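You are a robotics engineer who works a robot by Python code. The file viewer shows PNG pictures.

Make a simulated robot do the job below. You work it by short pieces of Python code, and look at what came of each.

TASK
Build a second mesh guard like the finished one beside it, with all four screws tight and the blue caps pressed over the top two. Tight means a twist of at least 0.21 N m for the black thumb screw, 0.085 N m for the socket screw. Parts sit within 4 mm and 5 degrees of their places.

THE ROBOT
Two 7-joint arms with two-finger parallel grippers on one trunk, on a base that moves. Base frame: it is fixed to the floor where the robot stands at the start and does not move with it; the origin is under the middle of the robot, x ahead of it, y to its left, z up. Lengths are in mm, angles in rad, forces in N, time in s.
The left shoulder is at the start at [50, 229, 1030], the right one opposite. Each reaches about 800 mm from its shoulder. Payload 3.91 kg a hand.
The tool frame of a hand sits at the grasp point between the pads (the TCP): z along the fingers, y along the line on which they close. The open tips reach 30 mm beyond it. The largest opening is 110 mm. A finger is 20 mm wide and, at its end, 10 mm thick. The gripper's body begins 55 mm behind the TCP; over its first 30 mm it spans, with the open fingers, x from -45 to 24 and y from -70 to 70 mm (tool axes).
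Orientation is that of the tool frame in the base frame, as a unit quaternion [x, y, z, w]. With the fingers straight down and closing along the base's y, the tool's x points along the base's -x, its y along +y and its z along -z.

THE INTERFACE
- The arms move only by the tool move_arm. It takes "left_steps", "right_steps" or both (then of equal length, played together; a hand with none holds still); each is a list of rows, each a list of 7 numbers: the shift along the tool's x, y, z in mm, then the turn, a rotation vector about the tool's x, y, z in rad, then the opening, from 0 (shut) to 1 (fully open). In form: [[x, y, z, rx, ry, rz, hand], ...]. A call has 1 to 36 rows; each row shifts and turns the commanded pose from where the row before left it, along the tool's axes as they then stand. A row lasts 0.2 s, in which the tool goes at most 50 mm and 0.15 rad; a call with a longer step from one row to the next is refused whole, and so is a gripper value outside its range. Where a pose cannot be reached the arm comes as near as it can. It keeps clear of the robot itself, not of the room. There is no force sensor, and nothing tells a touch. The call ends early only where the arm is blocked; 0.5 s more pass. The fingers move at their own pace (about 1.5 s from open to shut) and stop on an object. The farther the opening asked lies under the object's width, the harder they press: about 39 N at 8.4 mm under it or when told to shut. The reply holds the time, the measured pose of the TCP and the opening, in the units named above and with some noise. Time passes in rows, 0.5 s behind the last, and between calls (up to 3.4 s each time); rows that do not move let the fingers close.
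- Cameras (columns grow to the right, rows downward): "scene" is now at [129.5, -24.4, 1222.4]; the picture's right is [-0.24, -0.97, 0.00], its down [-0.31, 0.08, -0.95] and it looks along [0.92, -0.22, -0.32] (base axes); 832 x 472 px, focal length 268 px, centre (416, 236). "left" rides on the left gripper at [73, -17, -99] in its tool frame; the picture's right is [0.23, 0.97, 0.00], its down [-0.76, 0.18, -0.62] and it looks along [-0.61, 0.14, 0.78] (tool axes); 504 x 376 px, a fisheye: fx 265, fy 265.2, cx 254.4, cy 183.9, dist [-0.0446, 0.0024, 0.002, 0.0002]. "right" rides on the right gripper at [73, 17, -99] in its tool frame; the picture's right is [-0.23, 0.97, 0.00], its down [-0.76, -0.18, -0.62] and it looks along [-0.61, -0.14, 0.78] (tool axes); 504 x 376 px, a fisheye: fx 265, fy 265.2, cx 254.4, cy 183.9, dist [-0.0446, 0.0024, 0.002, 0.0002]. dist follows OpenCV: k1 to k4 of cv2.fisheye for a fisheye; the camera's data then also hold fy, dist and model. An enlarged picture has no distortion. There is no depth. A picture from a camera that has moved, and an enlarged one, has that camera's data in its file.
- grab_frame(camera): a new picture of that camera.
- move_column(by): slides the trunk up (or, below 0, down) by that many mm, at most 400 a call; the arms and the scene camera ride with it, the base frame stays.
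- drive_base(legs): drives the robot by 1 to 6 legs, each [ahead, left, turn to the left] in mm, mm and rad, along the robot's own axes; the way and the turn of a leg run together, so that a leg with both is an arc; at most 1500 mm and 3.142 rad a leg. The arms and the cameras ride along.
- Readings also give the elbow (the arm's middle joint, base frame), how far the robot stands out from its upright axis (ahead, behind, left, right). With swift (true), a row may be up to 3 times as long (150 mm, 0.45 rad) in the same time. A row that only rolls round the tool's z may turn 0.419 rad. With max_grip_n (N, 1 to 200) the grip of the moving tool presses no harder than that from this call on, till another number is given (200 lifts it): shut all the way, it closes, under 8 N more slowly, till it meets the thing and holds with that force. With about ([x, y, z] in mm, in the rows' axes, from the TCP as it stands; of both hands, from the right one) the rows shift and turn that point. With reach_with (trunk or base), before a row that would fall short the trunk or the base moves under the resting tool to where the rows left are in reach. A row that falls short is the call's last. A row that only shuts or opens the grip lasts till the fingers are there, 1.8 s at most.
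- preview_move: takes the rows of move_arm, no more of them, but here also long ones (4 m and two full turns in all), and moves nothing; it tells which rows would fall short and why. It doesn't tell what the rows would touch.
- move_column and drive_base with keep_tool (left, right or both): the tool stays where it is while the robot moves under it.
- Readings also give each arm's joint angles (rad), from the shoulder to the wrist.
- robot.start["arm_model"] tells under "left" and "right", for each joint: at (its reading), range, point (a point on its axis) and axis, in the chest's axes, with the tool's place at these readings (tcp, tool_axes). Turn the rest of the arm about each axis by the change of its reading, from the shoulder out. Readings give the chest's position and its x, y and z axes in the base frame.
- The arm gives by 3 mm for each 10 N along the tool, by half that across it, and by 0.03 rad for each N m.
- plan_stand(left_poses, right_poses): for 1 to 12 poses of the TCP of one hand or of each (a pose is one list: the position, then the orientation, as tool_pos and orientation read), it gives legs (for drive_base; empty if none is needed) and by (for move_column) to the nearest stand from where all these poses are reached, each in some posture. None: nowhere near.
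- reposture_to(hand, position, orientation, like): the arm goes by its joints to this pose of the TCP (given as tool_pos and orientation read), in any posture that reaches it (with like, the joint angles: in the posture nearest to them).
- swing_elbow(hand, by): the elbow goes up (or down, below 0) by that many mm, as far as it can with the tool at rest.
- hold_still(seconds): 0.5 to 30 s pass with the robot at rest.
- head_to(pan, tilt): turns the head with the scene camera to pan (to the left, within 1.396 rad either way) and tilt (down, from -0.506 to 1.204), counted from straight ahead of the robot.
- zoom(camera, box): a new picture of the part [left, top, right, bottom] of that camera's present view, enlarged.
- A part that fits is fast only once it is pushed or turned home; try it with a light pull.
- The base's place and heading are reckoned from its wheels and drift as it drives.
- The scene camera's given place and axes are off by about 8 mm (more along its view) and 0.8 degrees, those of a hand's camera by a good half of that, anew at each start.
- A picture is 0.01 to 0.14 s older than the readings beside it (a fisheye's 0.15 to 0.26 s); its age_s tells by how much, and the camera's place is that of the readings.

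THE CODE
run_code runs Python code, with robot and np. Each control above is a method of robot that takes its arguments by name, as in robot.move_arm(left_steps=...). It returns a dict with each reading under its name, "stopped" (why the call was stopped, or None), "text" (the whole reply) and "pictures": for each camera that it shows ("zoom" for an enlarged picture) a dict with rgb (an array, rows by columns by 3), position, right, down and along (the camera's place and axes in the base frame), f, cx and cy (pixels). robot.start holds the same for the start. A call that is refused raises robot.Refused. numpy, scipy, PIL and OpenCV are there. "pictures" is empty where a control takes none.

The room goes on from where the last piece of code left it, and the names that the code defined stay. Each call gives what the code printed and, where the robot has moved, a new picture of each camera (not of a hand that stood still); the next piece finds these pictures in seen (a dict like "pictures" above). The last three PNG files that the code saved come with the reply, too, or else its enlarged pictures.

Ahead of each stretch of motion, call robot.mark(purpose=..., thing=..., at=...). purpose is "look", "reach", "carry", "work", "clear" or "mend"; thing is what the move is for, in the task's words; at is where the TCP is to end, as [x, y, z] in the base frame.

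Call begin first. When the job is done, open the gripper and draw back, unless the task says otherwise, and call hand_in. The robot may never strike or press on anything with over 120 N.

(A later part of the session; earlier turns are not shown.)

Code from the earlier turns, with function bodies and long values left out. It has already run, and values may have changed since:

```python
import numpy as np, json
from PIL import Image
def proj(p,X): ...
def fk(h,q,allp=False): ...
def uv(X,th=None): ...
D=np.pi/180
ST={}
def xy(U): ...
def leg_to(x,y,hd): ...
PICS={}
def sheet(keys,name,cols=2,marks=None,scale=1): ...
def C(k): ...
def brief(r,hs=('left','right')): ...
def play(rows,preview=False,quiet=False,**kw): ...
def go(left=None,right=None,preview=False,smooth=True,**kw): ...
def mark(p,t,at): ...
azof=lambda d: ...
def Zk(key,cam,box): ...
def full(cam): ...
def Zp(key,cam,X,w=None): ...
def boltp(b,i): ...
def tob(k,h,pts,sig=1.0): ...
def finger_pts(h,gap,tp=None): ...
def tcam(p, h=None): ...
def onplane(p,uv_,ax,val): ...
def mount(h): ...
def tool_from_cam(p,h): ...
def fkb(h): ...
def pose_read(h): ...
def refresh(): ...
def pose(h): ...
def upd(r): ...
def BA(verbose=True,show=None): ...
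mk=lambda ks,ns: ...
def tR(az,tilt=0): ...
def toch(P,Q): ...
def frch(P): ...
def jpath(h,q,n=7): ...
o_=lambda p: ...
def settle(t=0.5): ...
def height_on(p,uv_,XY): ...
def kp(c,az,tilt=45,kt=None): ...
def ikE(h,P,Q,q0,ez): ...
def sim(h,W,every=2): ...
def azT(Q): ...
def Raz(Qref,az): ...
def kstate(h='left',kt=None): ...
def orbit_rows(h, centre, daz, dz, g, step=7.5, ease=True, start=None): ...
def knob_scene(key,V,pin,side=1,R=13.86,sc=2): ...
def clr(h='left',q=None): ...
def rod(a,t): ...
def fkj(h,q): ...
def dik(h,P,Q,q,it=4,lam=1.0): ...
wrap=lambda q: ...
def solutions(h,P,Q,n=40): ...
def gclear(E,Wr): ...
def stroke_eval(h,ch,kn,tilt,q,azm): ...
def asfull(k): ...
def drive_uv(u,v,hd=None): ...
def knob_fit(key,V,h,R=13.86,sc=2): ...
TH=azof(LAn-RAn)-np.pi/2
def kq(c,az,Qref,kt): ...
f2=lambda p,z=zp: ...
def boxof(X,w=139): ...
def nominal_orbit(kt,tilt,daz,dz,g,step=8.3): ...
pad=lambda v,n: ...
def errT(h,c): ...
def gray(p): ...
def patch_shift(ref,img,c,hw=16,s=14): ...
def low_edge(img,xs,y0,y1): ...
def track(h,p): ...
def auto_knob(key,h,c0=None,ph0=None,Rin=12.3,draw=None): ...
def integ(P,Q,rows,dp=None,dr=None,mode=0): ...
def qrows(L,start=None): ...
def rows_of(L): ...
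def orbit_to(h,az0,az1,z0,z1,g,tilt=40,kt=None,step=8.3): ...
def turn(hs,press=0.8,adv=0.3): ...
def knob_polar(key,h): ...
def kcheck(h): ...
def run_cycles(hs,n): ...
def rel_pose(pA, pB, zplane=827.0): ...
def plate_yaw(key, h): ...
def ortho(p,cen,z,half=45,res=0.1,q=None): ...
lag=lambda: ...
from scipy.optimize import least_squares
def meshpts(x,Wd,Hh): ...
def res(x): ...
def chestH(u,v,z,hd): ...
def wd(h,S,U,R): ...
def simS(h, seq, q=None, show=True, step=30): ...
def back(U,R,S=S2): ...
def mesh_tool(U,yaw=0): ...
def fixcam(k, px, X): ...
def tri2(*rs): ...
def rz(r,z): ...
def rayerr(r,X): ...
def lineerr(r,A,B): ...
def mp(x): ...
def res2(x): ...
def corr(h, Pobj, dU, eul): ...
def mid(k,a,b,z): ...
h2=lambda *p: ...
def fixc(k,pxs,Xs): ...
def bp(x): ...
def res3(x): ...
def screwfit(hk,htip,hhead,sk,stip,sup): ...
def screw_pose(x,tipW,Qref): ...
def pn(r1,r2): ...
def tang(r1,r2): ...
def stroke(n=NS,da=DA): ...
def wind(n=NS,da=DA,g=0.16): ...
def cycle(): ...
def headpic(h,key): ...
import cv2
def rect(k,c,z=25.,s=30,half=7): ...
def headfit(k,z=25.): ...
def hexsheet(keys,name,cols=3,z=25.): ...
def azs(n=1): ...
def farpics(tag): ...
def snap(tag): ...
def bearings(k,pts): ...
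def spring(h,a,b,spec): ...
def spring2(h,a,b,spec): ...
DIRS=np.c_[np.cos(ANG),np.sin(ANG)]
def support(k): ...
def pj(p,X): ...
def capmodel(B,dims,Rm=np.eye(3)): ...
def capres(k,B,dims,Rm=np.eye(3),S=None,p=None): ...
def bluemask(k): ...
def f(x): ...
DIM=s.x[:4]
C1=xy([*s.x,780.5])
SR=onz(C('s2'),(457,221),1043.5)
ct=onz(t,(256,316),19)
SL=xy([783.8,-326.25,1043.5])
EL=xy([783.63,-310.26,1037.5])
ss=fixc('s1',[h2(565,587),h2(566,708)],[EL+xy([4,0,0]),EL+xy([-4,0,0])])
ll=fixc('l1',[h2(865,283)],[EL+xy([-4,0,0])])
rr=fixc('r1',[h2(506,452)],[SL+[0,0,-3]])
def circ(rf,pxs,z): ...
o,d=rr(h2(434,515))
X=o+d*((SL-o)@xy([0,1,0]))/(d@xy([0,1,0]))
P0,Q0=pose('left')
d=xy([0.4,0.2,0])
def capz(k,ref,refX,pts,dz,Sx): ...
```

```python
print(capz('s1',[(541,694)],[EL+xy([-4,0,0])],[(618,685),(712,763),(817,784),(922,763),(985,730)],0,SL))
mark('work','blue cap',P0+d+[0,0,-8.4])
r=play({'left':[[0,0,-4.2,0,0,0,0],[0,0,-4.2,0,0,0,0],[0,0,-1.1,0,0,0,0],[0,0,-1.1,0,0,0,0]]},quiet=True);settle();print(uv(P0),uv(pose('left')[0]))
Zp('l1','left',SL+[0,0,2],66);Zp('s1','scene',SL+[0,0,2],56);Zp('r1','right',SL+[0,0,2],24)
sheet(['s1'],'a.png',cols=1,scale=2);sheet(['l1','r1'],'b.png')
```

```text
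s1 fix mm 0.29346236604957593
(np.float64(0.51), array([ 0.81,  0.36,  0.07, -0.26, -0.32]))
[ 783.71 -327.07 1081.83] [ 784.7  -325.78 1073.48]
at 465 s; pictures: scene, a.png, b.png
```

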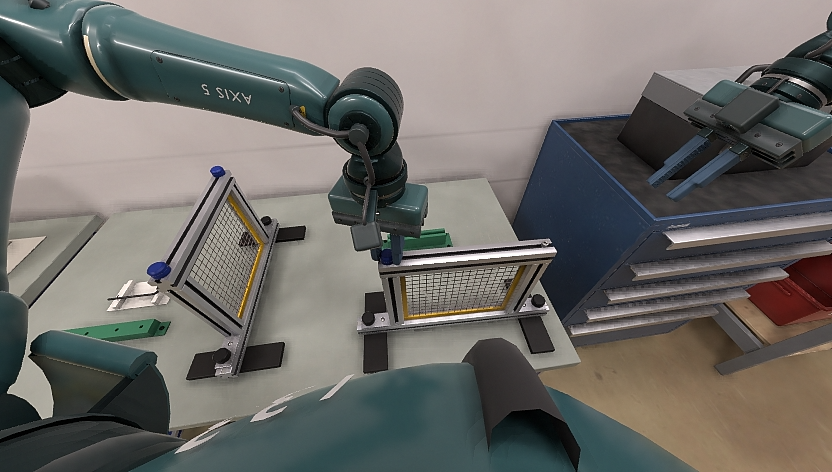

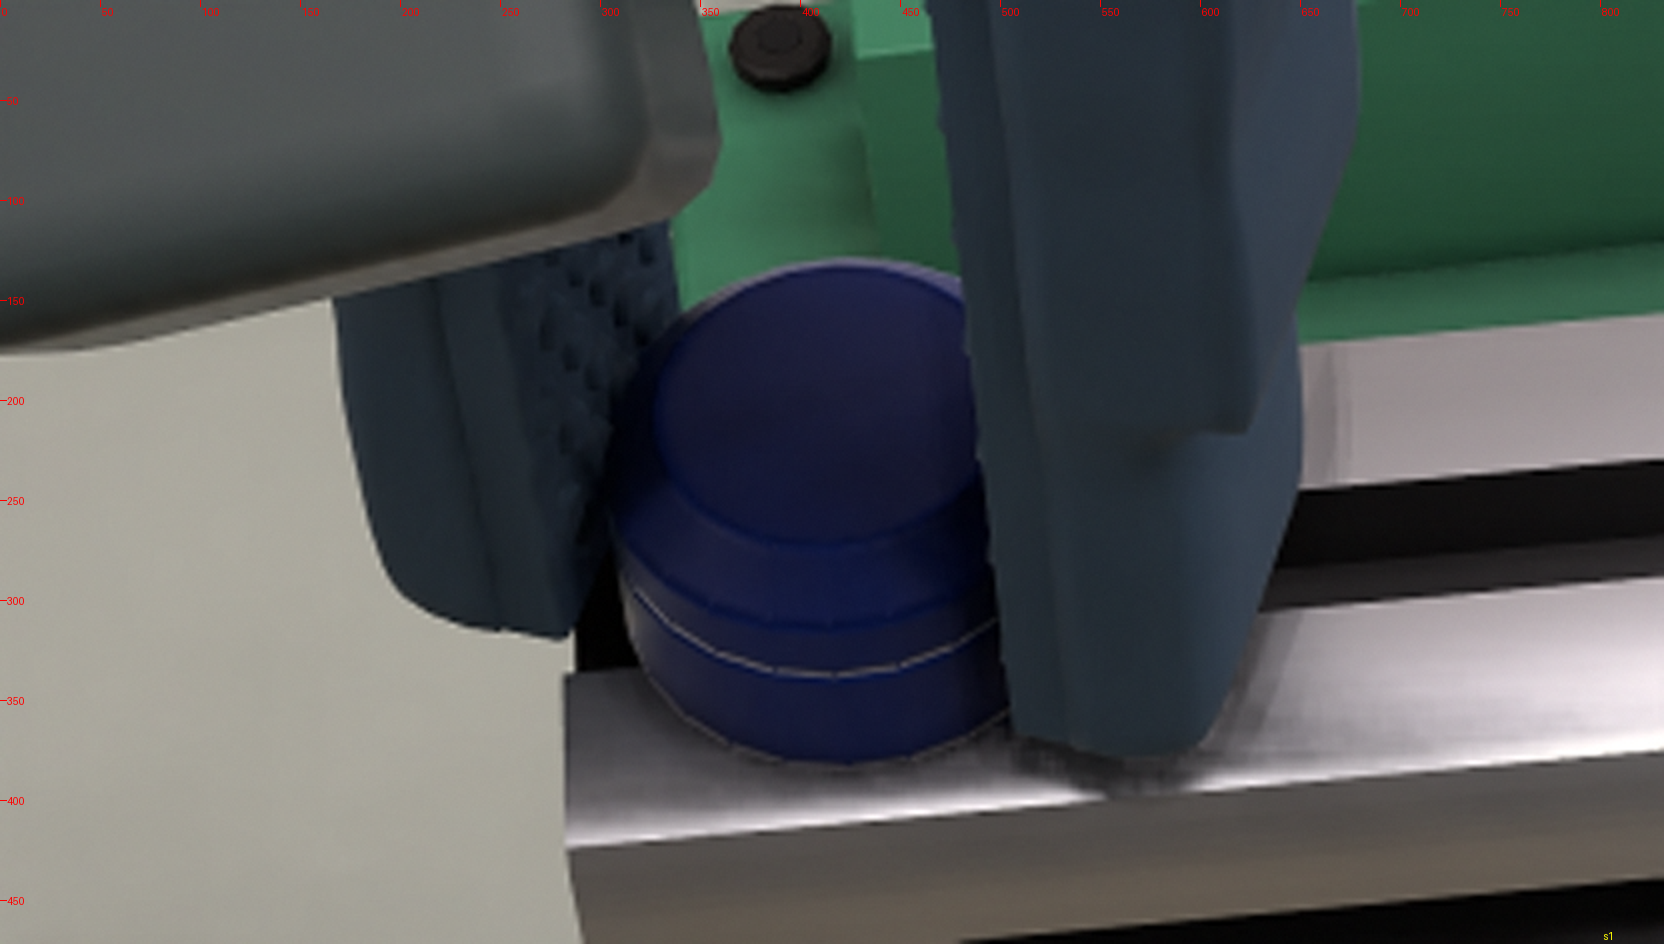

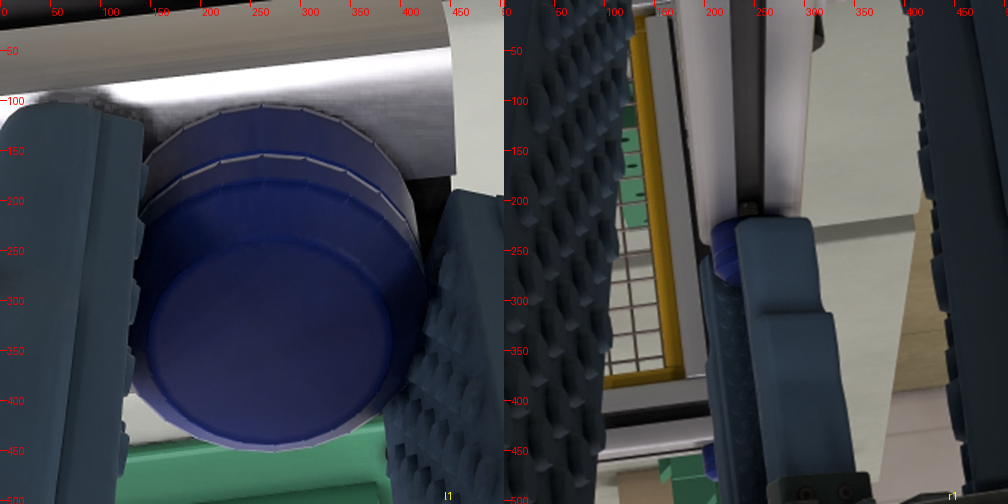

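```python
print(capz('s1',[(564,676)],[EL+xy([-4,0,0])],[(637,665),(733,746),(840,767),(945,746),(1006,714)],0,SL))
ch=uv(ST['chest position']);hd=(np.arctan2(ST['chest axes'][0][1],ST['chest axes'][0][0])-TH)/D;print(ch,hd)
CT=np.array([8.0,0,32.9])
def cappose(B,az,t=-28):
    Q=tR(az,t);return B-Q@CT,Q
def gclear(pts):
    lo,hi=np.array([783,-3,780]),np.array([1064,36,1053]);m=1e9
    for a,b in zip(pts[:-1],pts[1:]):
        for s_ in np.linspace(0,1,30):
            X=a+(b-a)*s_;m=min(m,np.linalg.norm(X-np.clip(X,lo,hi)))
    return round(m)
def simG(h,seq,q=None):
    for e in seq:
        q=simS(h,[e],q,show=False);A,c=chestH(*e[0]);P_,Q_,pts=fk(h,q,True);W_=[uv(A.T@p+c) for p in (pts[1],pts[3],pts[5],P_+29*Q_[:,2])]
        print(np.round(e[1]).tolist(),'err %.1f'%np.linalg.norm(uv(A.T@P_+c)-e[1]),q.round(2),'elb',W_[1].round(),'arm clear',gclear(W_[:3]),'hand',gclear(W_[2:]))
    return q
Sn=(ch[0],ch[1],ch[2],hd);S4=(425,-250,ch[2],hd)
Pk,Qk=cappose(xy([1049.3,248.7,780.5]),205);Pq,Qq=cappose(xy([782.8,-575.6,1049]),105)
q=simG('left',[(Sn,(784,-326,1110),tR(160,0)),(S4,(789,-241,1110),tR(160,0)),(S4,(900,-10,1120),tR(185,-10)),(S4,(975,170,1060),tR(200,-22)),(S4,uv(Pk)+[0,0,100],Qk),(S4,uv(Pk),Qk),(S4,uv(Pk)+[0,0,100],Qk),(S4,(975,170,1080),tR(195,-28)),(S4,(930,0,1120),tR(175,-28)),(S4,(880,-300,1110),tR(135,-28)),(S4,uv(Pq)+[0,0,20],Qq),(S4,uv(Pq)+[0,0,-12],Qq)])
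```

```text
s1 fix mm 0.28153159237856074
(np.float64(0.47), array([ 0.96,  0.43,  0.08, -0.28, -0.37]))
[ 417.06 -331.98 1232.  ] -17.190609851717813
[784, -326, 1110] err 0.0 [ 2.02  0.66 -1.81  2.14 -1.25  1.42 -1.78] elb [ 807.  -29. 1338.] arm clear 265 hand 324
[789, -241, 1110] err 0.0 [ 2.02  0.67 -1.81  2.16 -1.25  1.42 -1.77] elb [ 814.   56. 1339.] arm clear 255 hand 240
[900, -10, 1120] err 0.0 [ 2.14  1.41 -1.92  2.11 -1.54  1.62 -2.07] elb [ 689.  225. 1263.] arm clear 241 hand 39
[975, 170, 1060] err 0.0 [ 2.06  1.66 -2.01  1.78 -1.88  1.36 -2.34] elb [ 627.  252. 1220.] arm clear 213 hand 134
[1042.0, 245.0, 913.0] err 0.0 [ 1.71  1.39 -2.27  1.28 -1.78  0.66 -2.3 ] elb [ 699.  221. 1229.] arm clear 174 hand 174
[1042.0, 245.0, 813.0] err 0.0 [ 1.36  1.17 -2.29  1.02 -1.61  0.36 -2.26] elb [ 746.  183. 1190.] arm clear 162 hand 171
[1042.0, 245.0, 913.0] err 0.0 [ 1.67  1.39 -2.23  1.28 -1.79  0.67 -2.3 ] elb [ 698.  221. 1227.] arm clear 174 hand 174
[975, 170, 1080] err 0.0 [ 1.98  1.72 -1.88  1.85 -1.92  1.31 -2.41] elb [ 611.  256. 1216.] arm clear 224 hand 136
[930, 0, 1120] err 0.0 [ 2.03  1.54 -1.83  2.21 -1.82  1.41 -2.25] elb [ 658.  241. 1240.] arm clear 224 hand 41
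[880, -300, 1110] err 0.0 [ 1.89  0.71 -1.77  2.1  -1.76  1.16 -2.17] elb [ 822.   62. 1306.] arm clear 235 hand 298
[781.0, -568.0, 1102.0] err 0.0 [ 1.76 -0.11 -1.66  1.42 -1.63  1.07 -2.56] elb [ 812. -186. 1288.] arm clear 259 hand 526
[781.0, -568.0, 1070.0] err 0.0 [ 1.71 -0.11 -1.71  1.43 -1.68  1.03 -2.53] elb [ 814. -188. 1273.] arm clear 253 hand 513
at 465 s; pictures: none, as the robot has not moved
```

```python
print(DIM, CT, C1, SL, SR, EL)
for h in ['left','right']:
    p,R=pose(h)[:2]
    print(h, uv(p), azT(R))
```

```text
[11.88 11.58  9.11 13.94] [ 8.   0.  32.9] [1078.31   14.3   780.5 ] [ 694.   -489.03 1043.5 ] [ 638.71 -732.18 1043.5 ] [ 697.31 -473.38 1037.5 ]
left [ 784.7  -325.78 1073.48] 160.04901995053945
right [ 794.67 -733.81 1150.07] -79.80193487452044
at 465 s; pictures: none, as the robot has not moved
```

```python
P,Q=pose('left')
Pt=P+np.array([0,0,42.])
mark('clear','blue cap',Pt)
r=play({'left':[[0,0,2.2,0,0,0,0],[0,0,0,0,0,0,0.40],[0,0,-10,0,0,0,0.40],[0,0,-20,0,0,0,0.40],[0,0,-15,0,0,0,0.40]]})
settle()
print(uv(pose('left')[0]))
Zp('s1','scene',SL+np.array([0,0,3]),w=70)
Zp('l1','left',SL+np.array([0,0,3]),w=84)
sheet(['s1','l1'],'a.png')
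print(ST.keys())
print(uv(ST['chest position']), ST['robot x, y, heading'])
```

```text
t 466.3 stopped None
left [ 694.68 -489.32 1117.53] az 147.53 zaxis [0.0013, -0.0014, -1.0] gap 44.3 q [2.021, 0.658, -1.81, 2.138, -1.248, 1.422, -1.777] elb [779.8, -206.2, 1345.6]
  > left joints allow a turn about the tool's z of: [1.222, -5.236]
[ 783.04 -326.51 1115.6 ]
dict_keys(['stopped', 'time_s', 'left_tool_pos', 'left_orientation', 'left_finger_gap', 'left_joint angles', 'left_elbow', 'right_tool_pos', 'right_orientation', 'right_finger_gap', 'right_joint angles', 'right_elbow', 'trunk travel left (down, up)', 'robot x, y, heading', 'stands out', 'chest position', 'chest axes', 'head pan, tilt', 'arm_model', "left joints allow a turn about the tool's z of", "right joints allow a turn about the tool's z of"])
[ 416.53 -330.56 1236.6 ] [334.0, -416.5, -0.523]
at 467 s; pictures: scene, left, a.png
```

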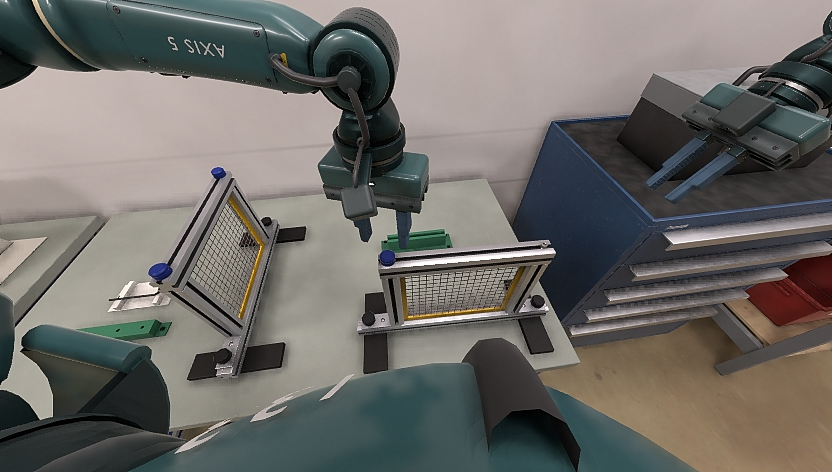

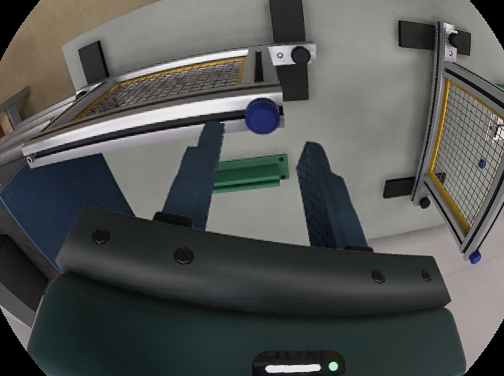

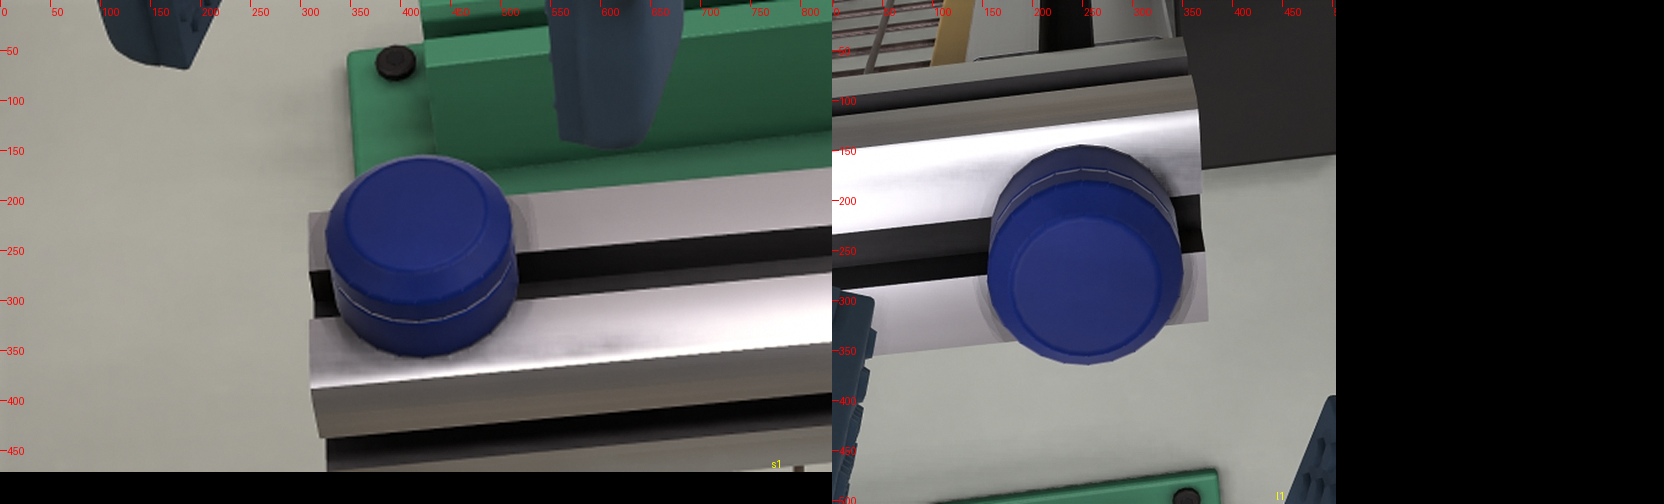

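```python
print(ST['stands out'],ST['trunk travel left (down, up)'])
x0,y0,h0=ST['robot x, y, heading'];print(uv([x0,y0,0]),(h0-TH)/D)
T=xy([422,-248]);print(T,leg_to(T[0],T[1],TH-17*D))
print(uv(C1))
```

```text
[576.0, 295.0, 467.0, 528.0] [-456.0, 47.0]
[ 416.65 -333.82    0.  ] -17.394365329674024
[ 357.9 -333.9] [-20.258317824254874, 83.56453467568488, 0.006882973458524622]
[1049.34  248.66  780.5 ]
at 467 s; pictures: none, as the robot has not moved
```

```python
S=(425,-250,1236,-17)
Pg,Qg=cappose(C1,205);print(uv(Pg))
Pf,Qf=cappose(xy([782.8,-575.6,1049]),105);print(uv(Pf))
seq=[(S,np.array([900,-40,1135.]),tR(185,-10)),(S,np.array([975,170,1075.]),tR(200,-22)),(S,uv(Pg)+[-10,-5,100],Qg),(S,uv(Pg)+[0,0,25],Qg),(S,uv(Pg),Qg),
(S,uv(Pg)+[-10,-5,100],Qg),(S,np.array([975,170,1090.]),tR(195,-28)),(S,np.array([930,0,1130.]),tR(175,-28)),(S,np.array([880,-300,1115.]),tR(135,-28)),(S,uv(Pf)+[0,0,10],Qf),(S,uv(Pf)-[0,0,12],Qf)]
q=simG('left',seq)
print([ (j['range']) for j in robot.start['arm_model']['left']['joints']] if 'joints' in robot.start['arm_model']['left'] else robot.start['arm_model']['left'])
```

```text
[1041.75  245.12  813.3 ]
[ 780.63 -567.5  1081.8 ]
[900.0, -40.0, 1135.0] err 0.0 [ 2.15  1.31 -1.92  2.1  -1.5   1.61 -1.99] elb [ 709.  210. 1285.] arm clear 255 hand 65
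[975.0, 170.0, 1075.0] err 0.0 [ 2.08  1.65 -2.    1.78 -1.86  1.39 -2.35] elb [ 628.  252. 1225.] arm clear 226 hand 136
[1032.0, 240.0, 913.0] err 0.0 [ 1.73  1.41 -2.29  1.33 -1.84  0.66 -2.24] elb [ 692.  225. 1233.] arm clear 169 hand 169
[1042.0, 245.0, 838.0] err 0.0 [ 1.44  1.21 -2.31  1.09 -1.66  0.41 -2.25] elb [ 738.  192. 1207.] arm clear 167 hand 171
[1042.0, 245.0, 813.0] err 0.0 [ 1.34  1.15 -2.29  1.01 -1.59  0.35 -2.27] elb [ 748.  181. 1192.] arm clear 161 hand 171
[1032.0, 240.0, 913.0] err 0.0 [ 1.68  1.41 -2.23  1.33 -1.85  0.67 -2.24] elb [ 691.  226. 1231.] arm clear 169 hand 169
[975.0, 170.0, 1090.0] err 0.0 [ 1.99  1.71 -1.87  1.85 -1.91  1.32 -2.42] elb [ 611.  256. 1221.] arm clear 233 hand 138
[930.0, 0.0, 1130.0] err 0.0 [ 2.04  1.53 -1.82  2.2  -1.8   1.42 -2.26] elb [ 659.  241. 1246.] arm clear 233 hand 51
[880.0, -300.0, 1115.0] err 0.0 [ 1.89  0.7  -1.76  2.09 -1.75  1.16 -2.17] elb [ 821.   62. 1310.] arm clear 239 hand 300
[781.0, -568.0, 1092.0] err 0.0 [ 1.74 -0.11 -1.67  1.43 -1.66  1.06 -2.55] elb [ 812. -187. 1285.] arm clear 259 hand 522
[781.0, -568.0, 1070.0] err 0.0 [ 1.7  -0.12 -1.71  1.43 -1.69  1.02 -2.53] elb [ 813. -188. 1274.] arm clear 254 hand 513
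{'at': [1.95808, 0.21118, -1.28753, 1.30673, -1.2699, 2.00364, -1.92457], 'range': [[-1.15192, 2.96706], [-0.40143, 2.56563], [-2.56563, 2.56563], [0.03491, 2.51327], [-2.86234, 2.86234], [-2.00713, 2.00713], [-3.00197, 3.00197]], 'point': [[50.0, 164.6, 0.0], [50.0, 229.0, 0.0], [134.2, 248.5, 34.3], [332.3, 275.2, 121.1], [379.5, 202.4, 166.8], [443.7, 28.7, 252.4], [443.7, 28.7, 197.4]], 'axis': [[0.0, -1.0, 0.0], [-0.3776, 0.0, 0.926], [-0.9054, -0.2097, -0.3692], [0.4168, -0.2733, -0.8669], [-0.3145, 0.8515, -0.4196], [0.9381, 0.3464, -0.0001], [0.0001, 0.0001, 1.0]], 'slides': [False, False, False, False, False, False, False], 'tcp': [443.7, 28.7, 62.4], 'tool_axes': [[-1.0, 0.0, 0.0001], [0.0, 1.0, -0.0001], [-0.0001, -0.0001, -1.0]]}
at 467 s; pictures: none, as the robot has not moved
```

```python
mark('reach','blue cap',Pg)
T=xy([422,-248]);lg=leg_to(T[0],T[1],TH-17*D)
r=upd(robot.drive_base(legs=[lg],keep_tool='right'))
print(r['stopped'],ST['robot x, y, heading'],uv(ST['chest position']))
for h in ['left','right']: print(h,uv(pose(h)[0]),ST[h+'_joint angles'])
print(r['text'][-500:])
```

```text
None [359.0, -334.2, -0.514] [ 422.89 -245.13 1237.  ]
left [ 788.43 -239.43 1116.22] [2.019, 0.658, -1.812, 2.138, -1.25, 1.421, -1.777]
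right [ 794.65 -733.41 1150.25] [1.93, 0.916, -1.958, 1.065, -0.799, 1.777, 1.272]
ool_pos: [616.3, -889.8, 1150.5]
right_orientation: [-0.665, 0.694, 0.191, 0.2]
right_finger_gap: 21.8
right_joint angles: [1.93, 0.916, -1.958, 1.065, -0.799, 1.777, 1.272]
right_elbow: [343.9, -854.5, 1301.0]
trunk travel left (down, up): [-457.0, 46.0]
robot x, y, heading: [359.0, -334.2, -0.514]
stands out: [588.0, 295.0, 467.0, 531.0]
chest position: [359.4, -331.3, 1237.0]
chest axes: [[0.8721, -0.4893, -0.0003], [0.4893, 0.8721, 0.0004], [0.0, -0.0005, 1.0]]
head pan, tilt: [0.199, 0.852]
at 469 s; pictures: scene, left
```

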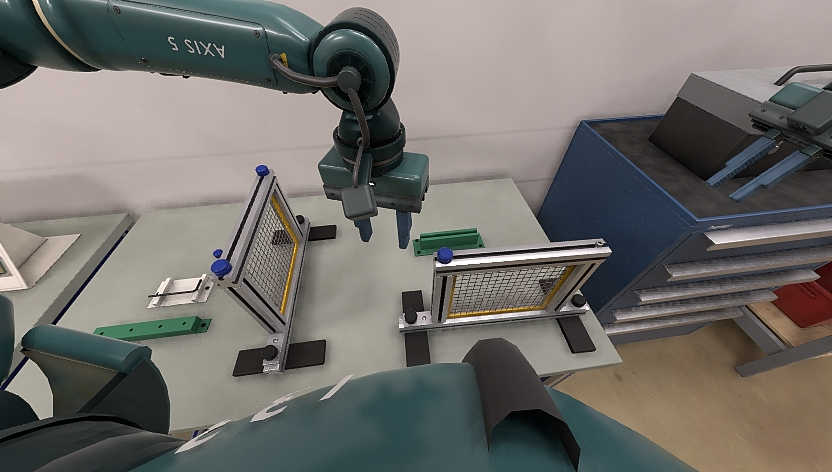

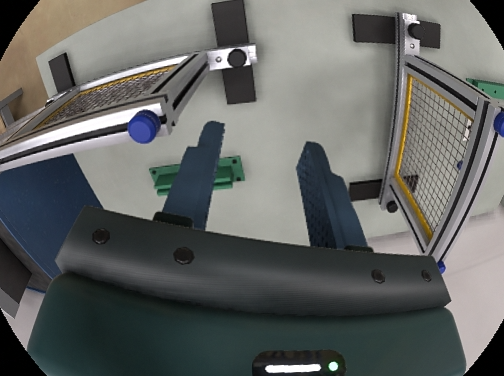

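```python
Zp('s2','scene',C1+[0,0,7],w=40)
Zp('s3','scene',SL+[0,0,2],w=50)
def fitcap(k,z,X0):
    S=support(k);p=C(k)
    s=least_squares(lambda x:capres(k,np.r_[x,z],DIM,S=S,p=p),X0[:2],loss='soft_l1',f_scale=0.2)
    return np.r_[s.x,z],np.abs(s.fun).mean()
for k,z,X0 in [('s2',780.5,C1),('s3',1038,SL)]:
    B,e=fitcap(k,z,X0);print(k,uv(B),uv(B)-uv(X0),e)
sheet(['s2','s3'],'a.png')
```

```text
s2 [1012.51  227.51  780.5 ] [-36.83 -21.15   0.  ] 10.193900594803393
s3 [ 783.39 -324.76 1038.  ] [-0.41  1.49 -5.5 ] 0.08603958605837392
at 469 s; pictures: a.png
```

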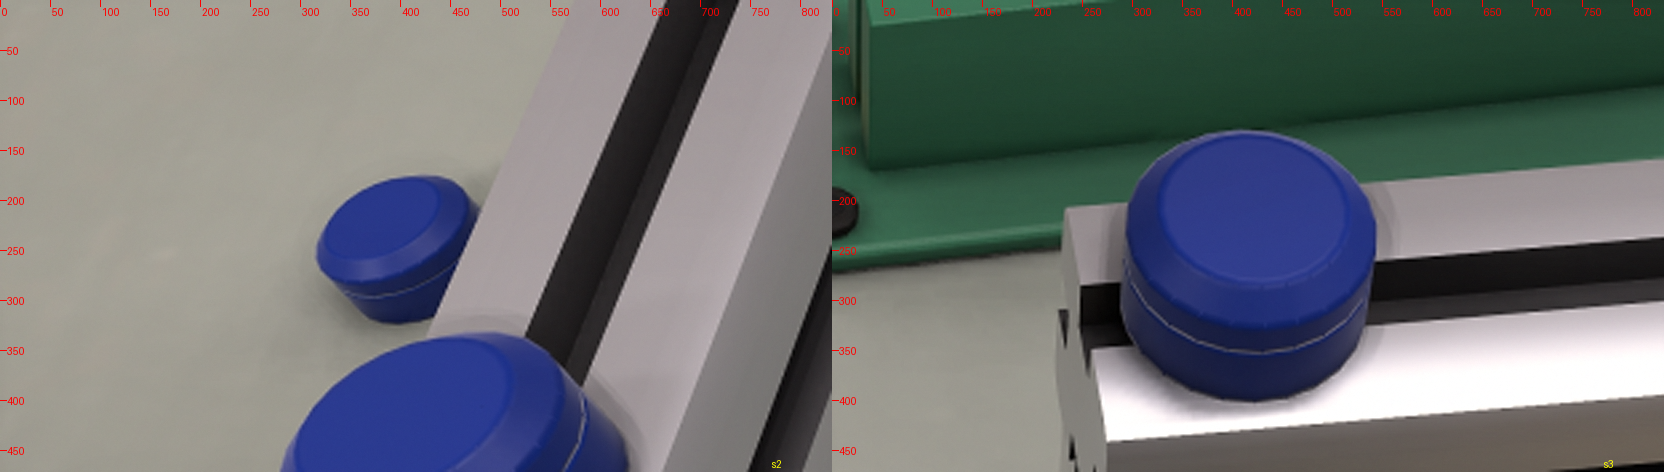

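```python
mark('reach','blue cap',Pg)
r=go(left=[dict(p=xy([880,-70,1140]),R=tR(182,-9),g=0.40),dict(p=xy([950,90,1125]),R=tR(194,-17)),dict(p=xy([1000,205,1030]),R=tR(202,-25))])
print(uv(ST['left_elbow']),uv(pose('left')[0]))
def armpts(h='left'):
    A=np.array(ST['chest axes']);c=np.array(ST['chest position']);P_,Q_,pts=fk(h,np.array(ST[h+'_joint angles']),True)
    return [uv(A.T@p+c) for p in (pts[1],pts[3],pts[5],P_+29*Q_[:,2])]
W_=armpts();print(np.round(W_),gclear(W_[:3]))
```

```text
t 472.7 stopped None
left [1021.26  -15.38 1029.34] az 189.26 zaxis [0.4167, 0.0686, -0.9065] gap 44.3 q [1.831, 1.593, -1.936, 1.627, -1.888, 1.145, -2.353] elb [678.1, 111.0, 1231.1]
  > left joints allow a turn about the tool's z of: [0.524, -5.236]
[ 637.68  255.93 1231.1 ] [1000.12  207.27 1029.34]
[[ 536.  -40. 1238.]
 [ 638.  254. 1234.]
 [ 927.  177. 1202.]
 [1013.  211. 1004.]] 205
at 473 s; pictures: scene, left
```

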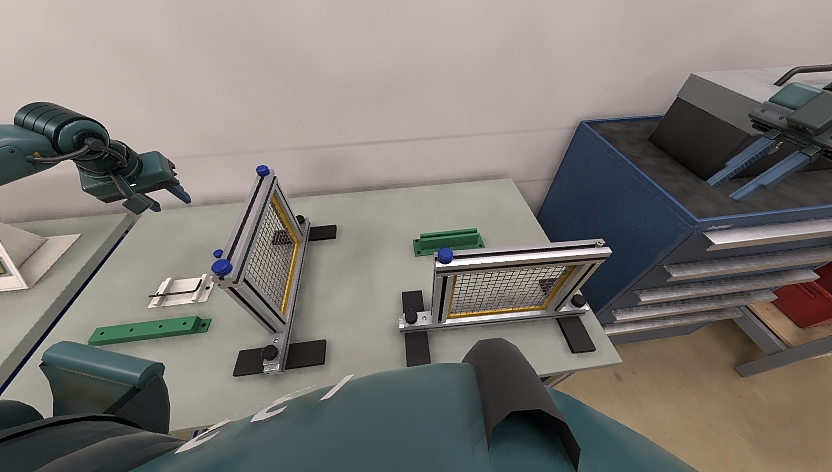

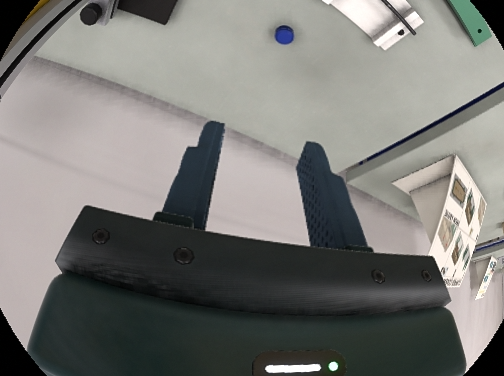

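```python
settle()
Zp('l2','left',C1+[0,0,7],w=84)
B,e=fitcap('l2',780.5,C1);print(uv(B),uv(B)-uv(C1),e)
C1b=B if (e<0.4 and np.linalg.norm(B-C1)<8) else C1
Pg,Qg=cappose(C1b,205)
mark('reach','blue cap',Pg)
r=go(left=[dict(p=Pg+xy([-8,-4,95]),R=Qg),dict(p=Pg+[0,0,25],R=Qg,v=30)])
settle()
W_=armpts();print(np.round(W_),gclear(W_[:3]))
Zp('l3','left',C1b+[0,0,7],w=84)
B,e=fitcap('l3',780.5,C1b);print(uv(B),uv(B)-uv(C1b),e)
P,Q=pose('left');print('cap in tool',Q.T@(B-P),'want',CT+Q.T@np.array([0,0,-25.]), uv(P))
sheet(['l2','l3'],'a.png')
```

```text
[1049.61  251.09  780.5 ] [0.27 2.43 0.  ] 0.09153128738938966
t 475.3 stopped None
left [1071.16   14.41  838.55] az 192.48 zaxis [0.4565, 0.0984, -0.8843] gap 44.3 q [1.314, 1.22, -2.101, 1.072, -1.717, 0.471, -2.265] elb [755.9, 36.1, 1194.8]
  > left joints allow a turn about the tool's z of: [0.698, -5.236]
[[ 536.  -40. 1238.]
 [ 730.  200. 1197.]
 [ 962.  209. 1006.]
 [1055.  252.  813.]] 171
[1051.38  251.04  780.5 ] [ 1.77 -0.05  0.  ] 0.15855893560939457
cap in tool [18.15 -0.17 55.98] want [19.66  0.07 55.01] [1042.14  247.07  838.49]
at 476 s; pictures: scene, left, a.png
```

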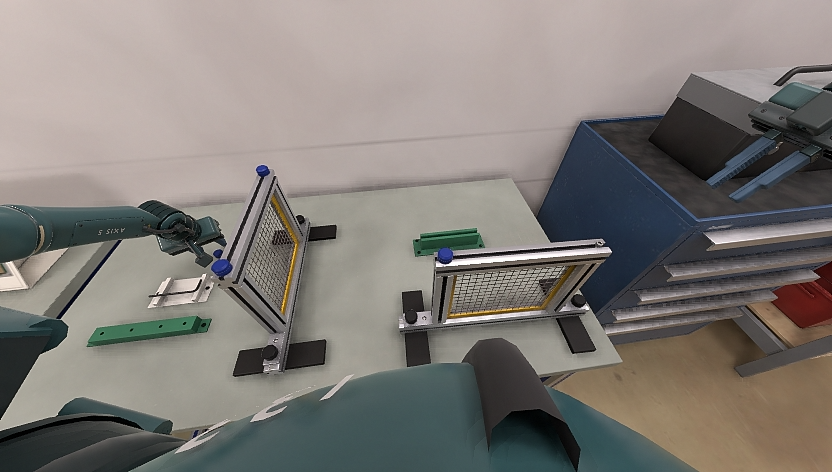

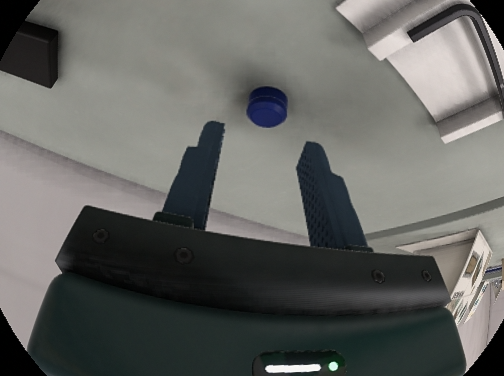

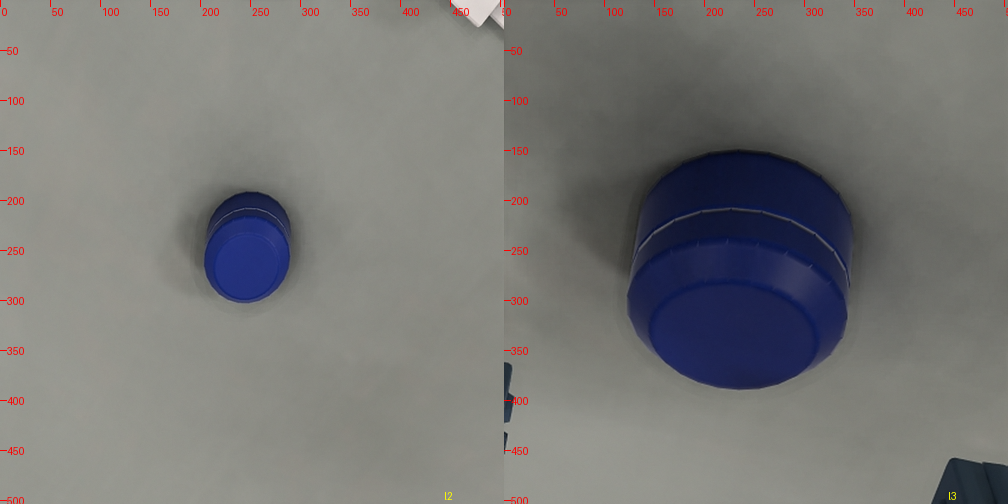

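```python
for k in ['l2','l3']:
    S_=support(k);p=C(k)
    s=least_squares(lambda x:capres(k,x,DIM,S=S_,p=p),B,loss='soft_l1',f_scale=0.2);print(k,uv(s.x),np.abs(s.fun).mean())
S2,S3=support('l2'),support('l3');p2,p3=C('l2'),C('l3')
s=least_squares(lambda x:np.r_[capres('l2',x,DIM,S=S2,p=p2),capres('l3',x,DIM,S=S3,p=p3)],B);print(uv(s.x),np.abs(s.fun).mean())
Zp('s4','scene',B+[0,0,25],w=70)
P,Q=pose('left')
tips=[P+Q@np.array([x,y,30]) for x in(-10,10) for y in (-22.2,22.2,-32.2,32.2)]
sheet(['s4'],'a.png',cols=1,scale=2,marks={'s4':np.array([proj(C('s4'),t) for t in tips+[B+[0,0,14]]])})
```

```text
l2 [1048.98  250.63  781.87] 0.05913683972236744
l3 [1050.5   250.42  781.54] 0.1350025269784312
[1048.66  249.86  783.13] 0.38442475199219533
at 476 s; pictures: a.png
```

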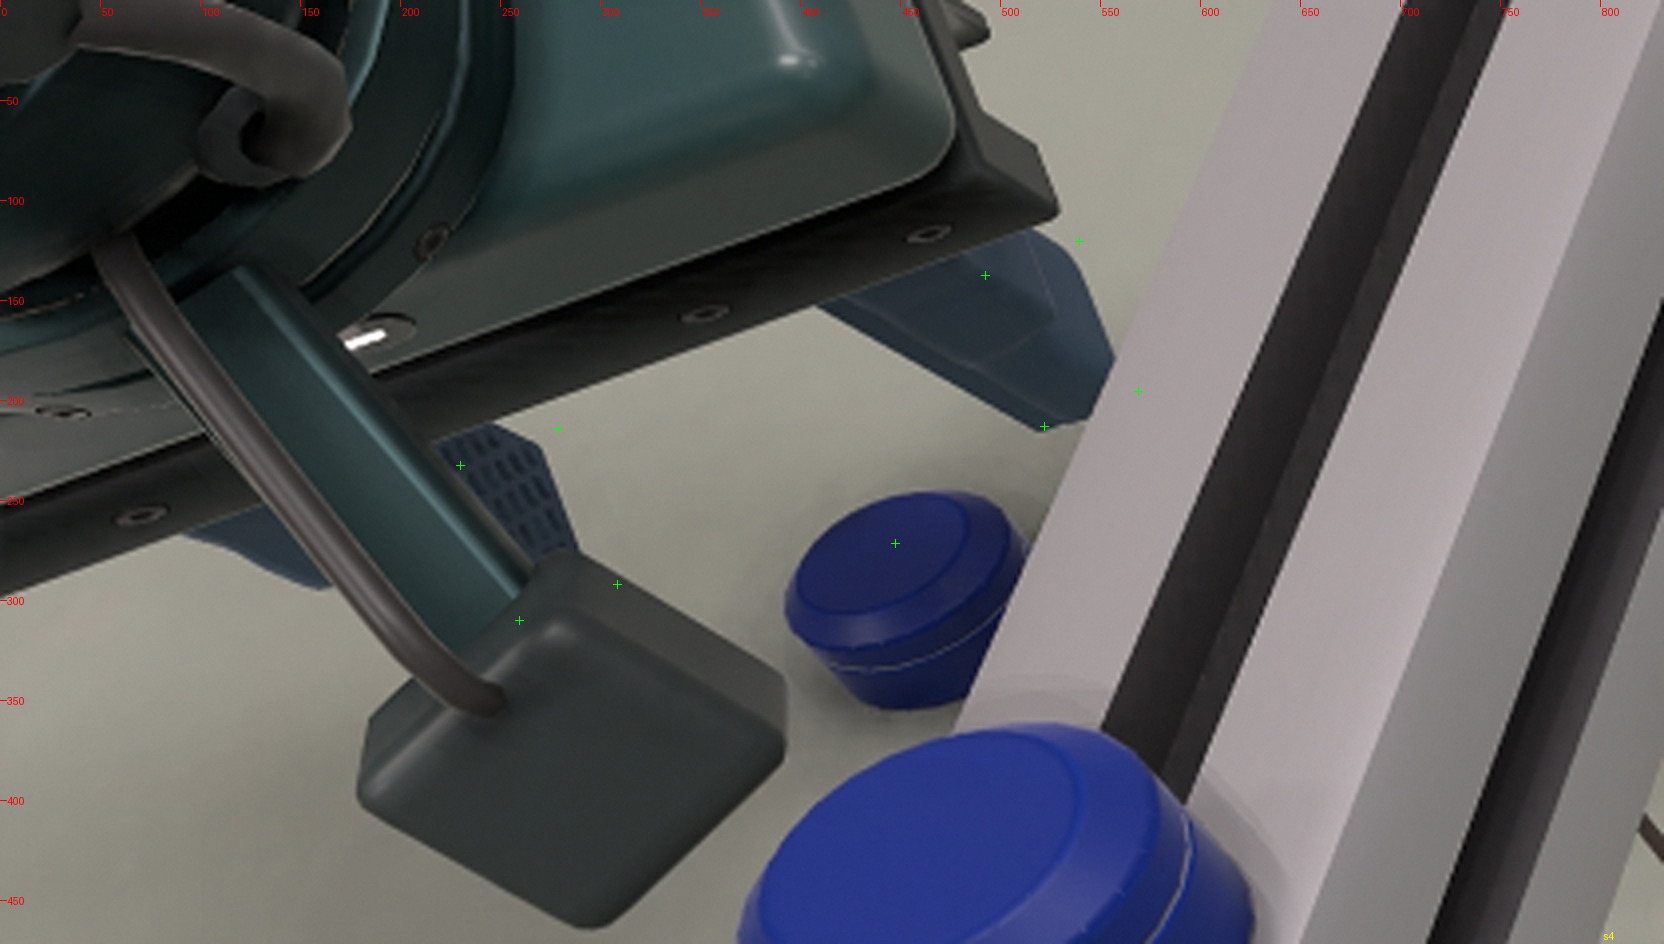

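```python
S_=support('l3');p=C('l3')
Bc=least_squares(lambda x:capres('l3',x,DIM,S=S_,p=p),B,loss='soft_l1',f_scale=0.2).x
Pg,Qg=cappose(Bc-[0,0,0.3],205)
mark('reach','blue cap',Pg)
r=go(left=[dict(p=Pg,R=Qg,v=10,g=0.33)])
settle()
def capfree(k,X0):
    S_=support(k);p=C(k)
    s=least_squares(lambda x:capres(k,x,DIM,S=S_,p=p),X0,loss='soft_l1',f_scale=0.2);return s.x,np.abs(s.fun).mean()
Zp('l4','left',Bc+[0,0,7],w=84)
B,e=capfree('l4',Bc);P,Q=pose('left');print(uv(B),e,'cap in tool',Q.T@(B-P),uv(P))
Zp('s5','scene',Bc+[0,0,15],w=50)
sheet(['s5','l4'],'a.png')
```

```text
t 476.9 stopped None
left [1071.5    15.08  814.36] az 192.56 zaxis [0.4563, 0.0994, -0.8842] gap 36.1 q [1.234, 1.161, -2.094, 0.988, -1.658, 0.414, -2.292] elb [763.7, 24.7, 1182.5]
  > left joints allow a turn about the tool's z of: [0.698, -5.236]
[1050.04  251.76  780.91] 0.2119035145779701 cap in tool [ 8.02  0.41 33.54] [1042.43  247.82  814.32]
at 477 s; pictures: scene, left, a.png
```

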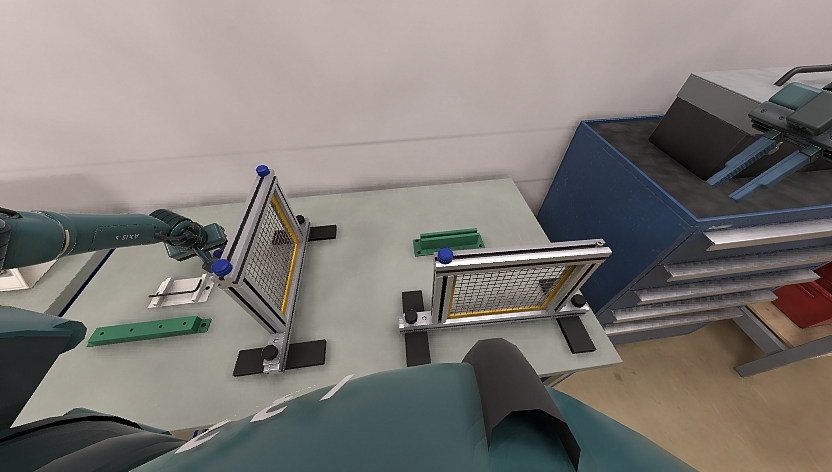

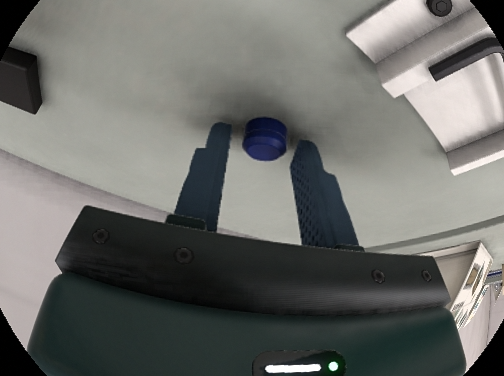

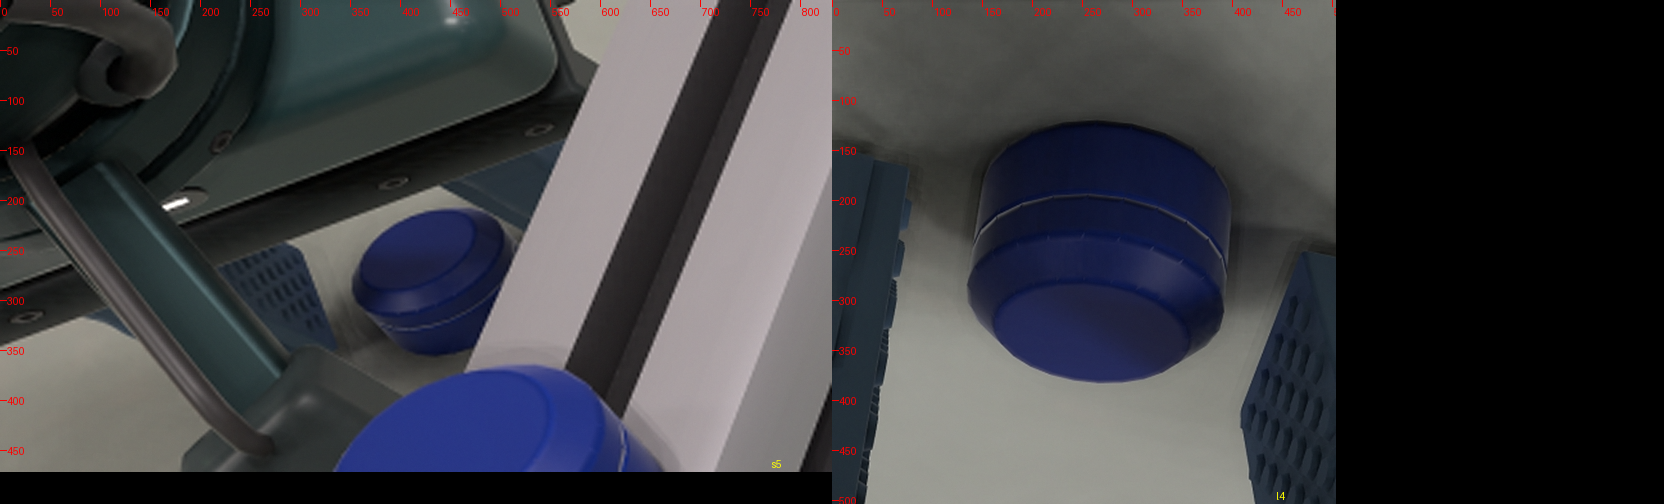

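```python
r=play({'left':[[0.3,0.3,0.55,0,0,0,0.30],[0,0,0,0,0,0,0]]})
settle()
Zp('l5','left',Bc+[0,0,7],w=84)
B,e=capfree('l5',Bc);P,Q=pose('left');print(uv(B),e,'cap in tool',Q.T@(B-P),uv(P))
tips=[P+Q@np.array([x,y,30]) for x in(-10,0,10) for y in (-11.9,11.9)]
sheet(['l4','l5'],'a.png',marks={'l5':np.array([proj(C('l5'),t) for t in tips])})
```

```text
t 478.4 stopped None
left [1070.81   15.27  814.09] az 192.51 zaxis [0.4576, 0.1052, -0.8829] gap 22.6 q [1.237, 1.159, -2.098, 0.99, -1.672, 0.415, -2.278] elb [762.8, 20.2, 1183.7]
  > left joints allow a turn about the tool's z of: [0.698, -5.236]
[1016.94  232.82  810.31] 2.1461992067595865 cap in tool [ 27.22  -3.09 -10.22] [1041.76  247.81  814.08]
at 479 s; pictures: scene, left, a.png
```

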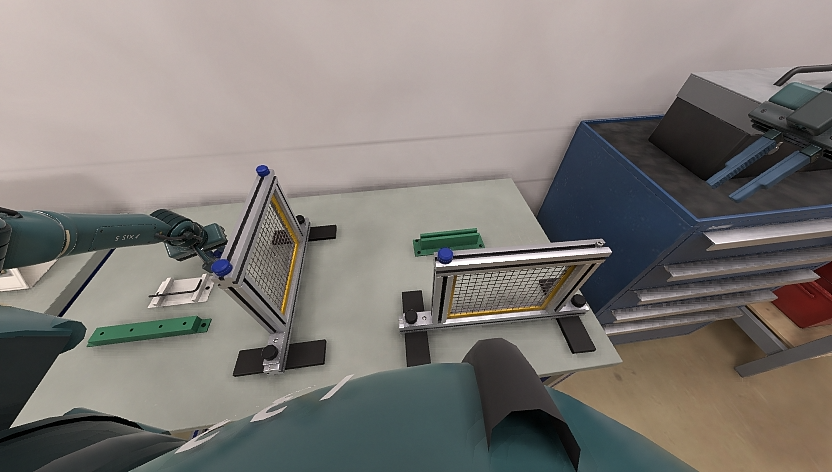

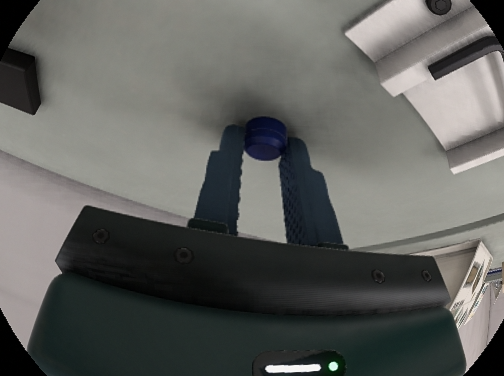

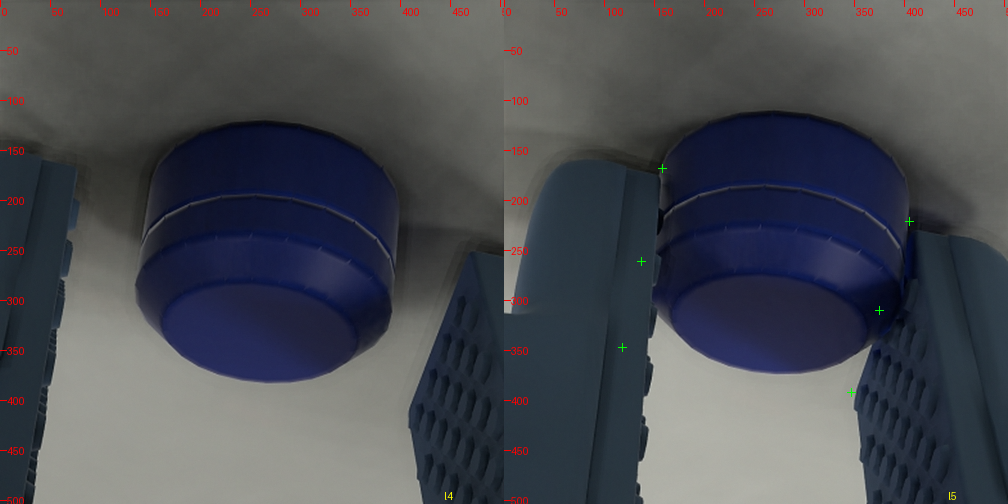

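```python
im=cv2.GaussianBlur(PICS['l5']['rgb'].astype(np.float32),(0,0),1.0)
for p in [(270,130),(270,320),(380,290),(165,290),(60,300),(140,200),(420,380),(405,250),(400,330),(200,340)]: print(p,im[p[1],p[0]].round())
m=bluemask('l5');Image.fromarray((m*255).astype(np.uint8)).save('m.png')
print(pj(C('l5'),capmodel(B*0+Bc,DIM)).shape, DIRS.shape)
```

```text
(270, 130) [16. 21. 51.]
(270, 320) [37. 38. 62.]
(380, 290) [ 8. 11. 32.]
(165, 290) [19. 23. 52.]
(60, 300) [42. 55. 64.]
(140, 200) [35. 46. 56.]
(420, 380) [23. 30. 41.]
(405, 250) [ 4. 11. 47.]
(400, 330) [35. 43. 58.]
(200, 340) [41. 46. 88.]
(144, 2) (48, 2)
at 479 s; pictures: m.png
```

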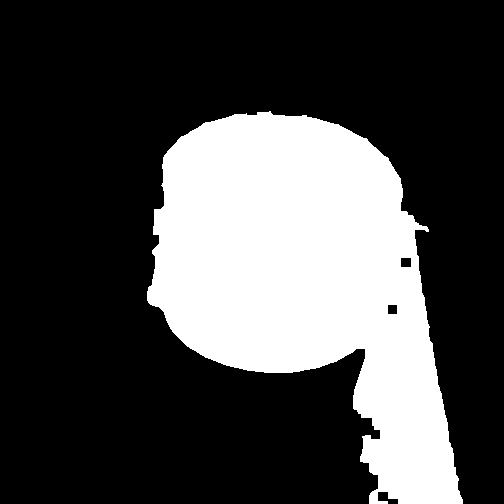

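```python
from scipy.ndimage import map_coordinates
def edgepts(k,X,Rm=np.eye(3),rng=14,sel=None):
    p=C(k);pts=pj(p,capmodel(X,DIM,Rm)).astype(np.float32);H_=cv2.convexHull(pts)[:,0,:]
    c=H_.mean(0);im=cv2.GaussianBlur(PICS[k]['rgb'].astype(np.float32),(0,0),0.8);L_=np.sqrt(im[...,1]+im[...,0]);out=[]
    for a,b in zip(H_,np.roll(H_,-1,0)):
        if np.linalg.norm(b-a)<1: continue
        m=(a+b)/2;t=(b-a)/np.linalg.norm(b-a);n=np.array([t[1],-t[0]]);n*=np.sign(n@(m-c))
        ang=np.degrees(np.arctan2(n[1],n[0]))
        if sel is not None and not sel(ang): continue
        s=np.arange(-rng,rng+.01,.25);v=map_coordinates(L_,[m[1]+s*n[1],m[0]+s*n[0]],order=1);g=np.gradient(v);i=g.argmax()
        w=np.maximum(g-0.6*g[i],0)*(np.abs(s-s[i])<3);out.append(m+n*(w@s/w.sum()))
    return np.array(out)
def hulld(p,X,Rm,E):
    H_=cv2.convexHull(pj(p,capmodel(X,DIM,Rm)).astype(np.float32))
    pts=pj(p,capmodel(X,DIM,Rm));A=np.linspace(0,2*np.pi,360,endpoint=False);Dd=np.c_[np.cos(A),np.sin(A)]
    return ((E@Dd.T)-(pts@Dd.T).max(0)).max(1)*np.linalg.norm(X-p['position'])/p['f']
def capedge(k,X0,sel,Rm=np.eye(3),fixz=False):
    p=C(k);X=np.array(X0,float)
    for rng in (16,6,4):
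        E=edgepts(k,X,Rm,rng,sel)
        if fixz: s=least_squares(lambda x:hulld(p,np.r_[x,X0[2]],Rm,E),X[:2],loss='soft_l1',f_scale=0.1);X=np.r_[s.x,X0[2]]
        else: s=least_squares(lambda x:hulld(p,x,Rm,E),X,loss='soft_l1',f_scale=0.1);X=s.x
    return X,np.abs(s.fun).mean(),E
selL=lambda a:(-165<a<-5) or (60<a<150)
mk={}
for k in ['l4','l5']:
    X,e,E=capedge(k,Bc,selL);P_,Q_=PICS[k]['tool']['left'];print(k,uv(X),e,Q_.T@(X-P_));mk[k]=E
sheet(['l4','l5'],'a.png',marks=mk)
```

```text
l4 [1048.21  250.48  782.61] 0.15305012050931094 [ 9.17  0.03 31.01]
l5 [1047.28  250.11  782.43] 0.14077698429760402 [ 9.58 -0.39 30.74]
at 479 s; pictures: a.png
```

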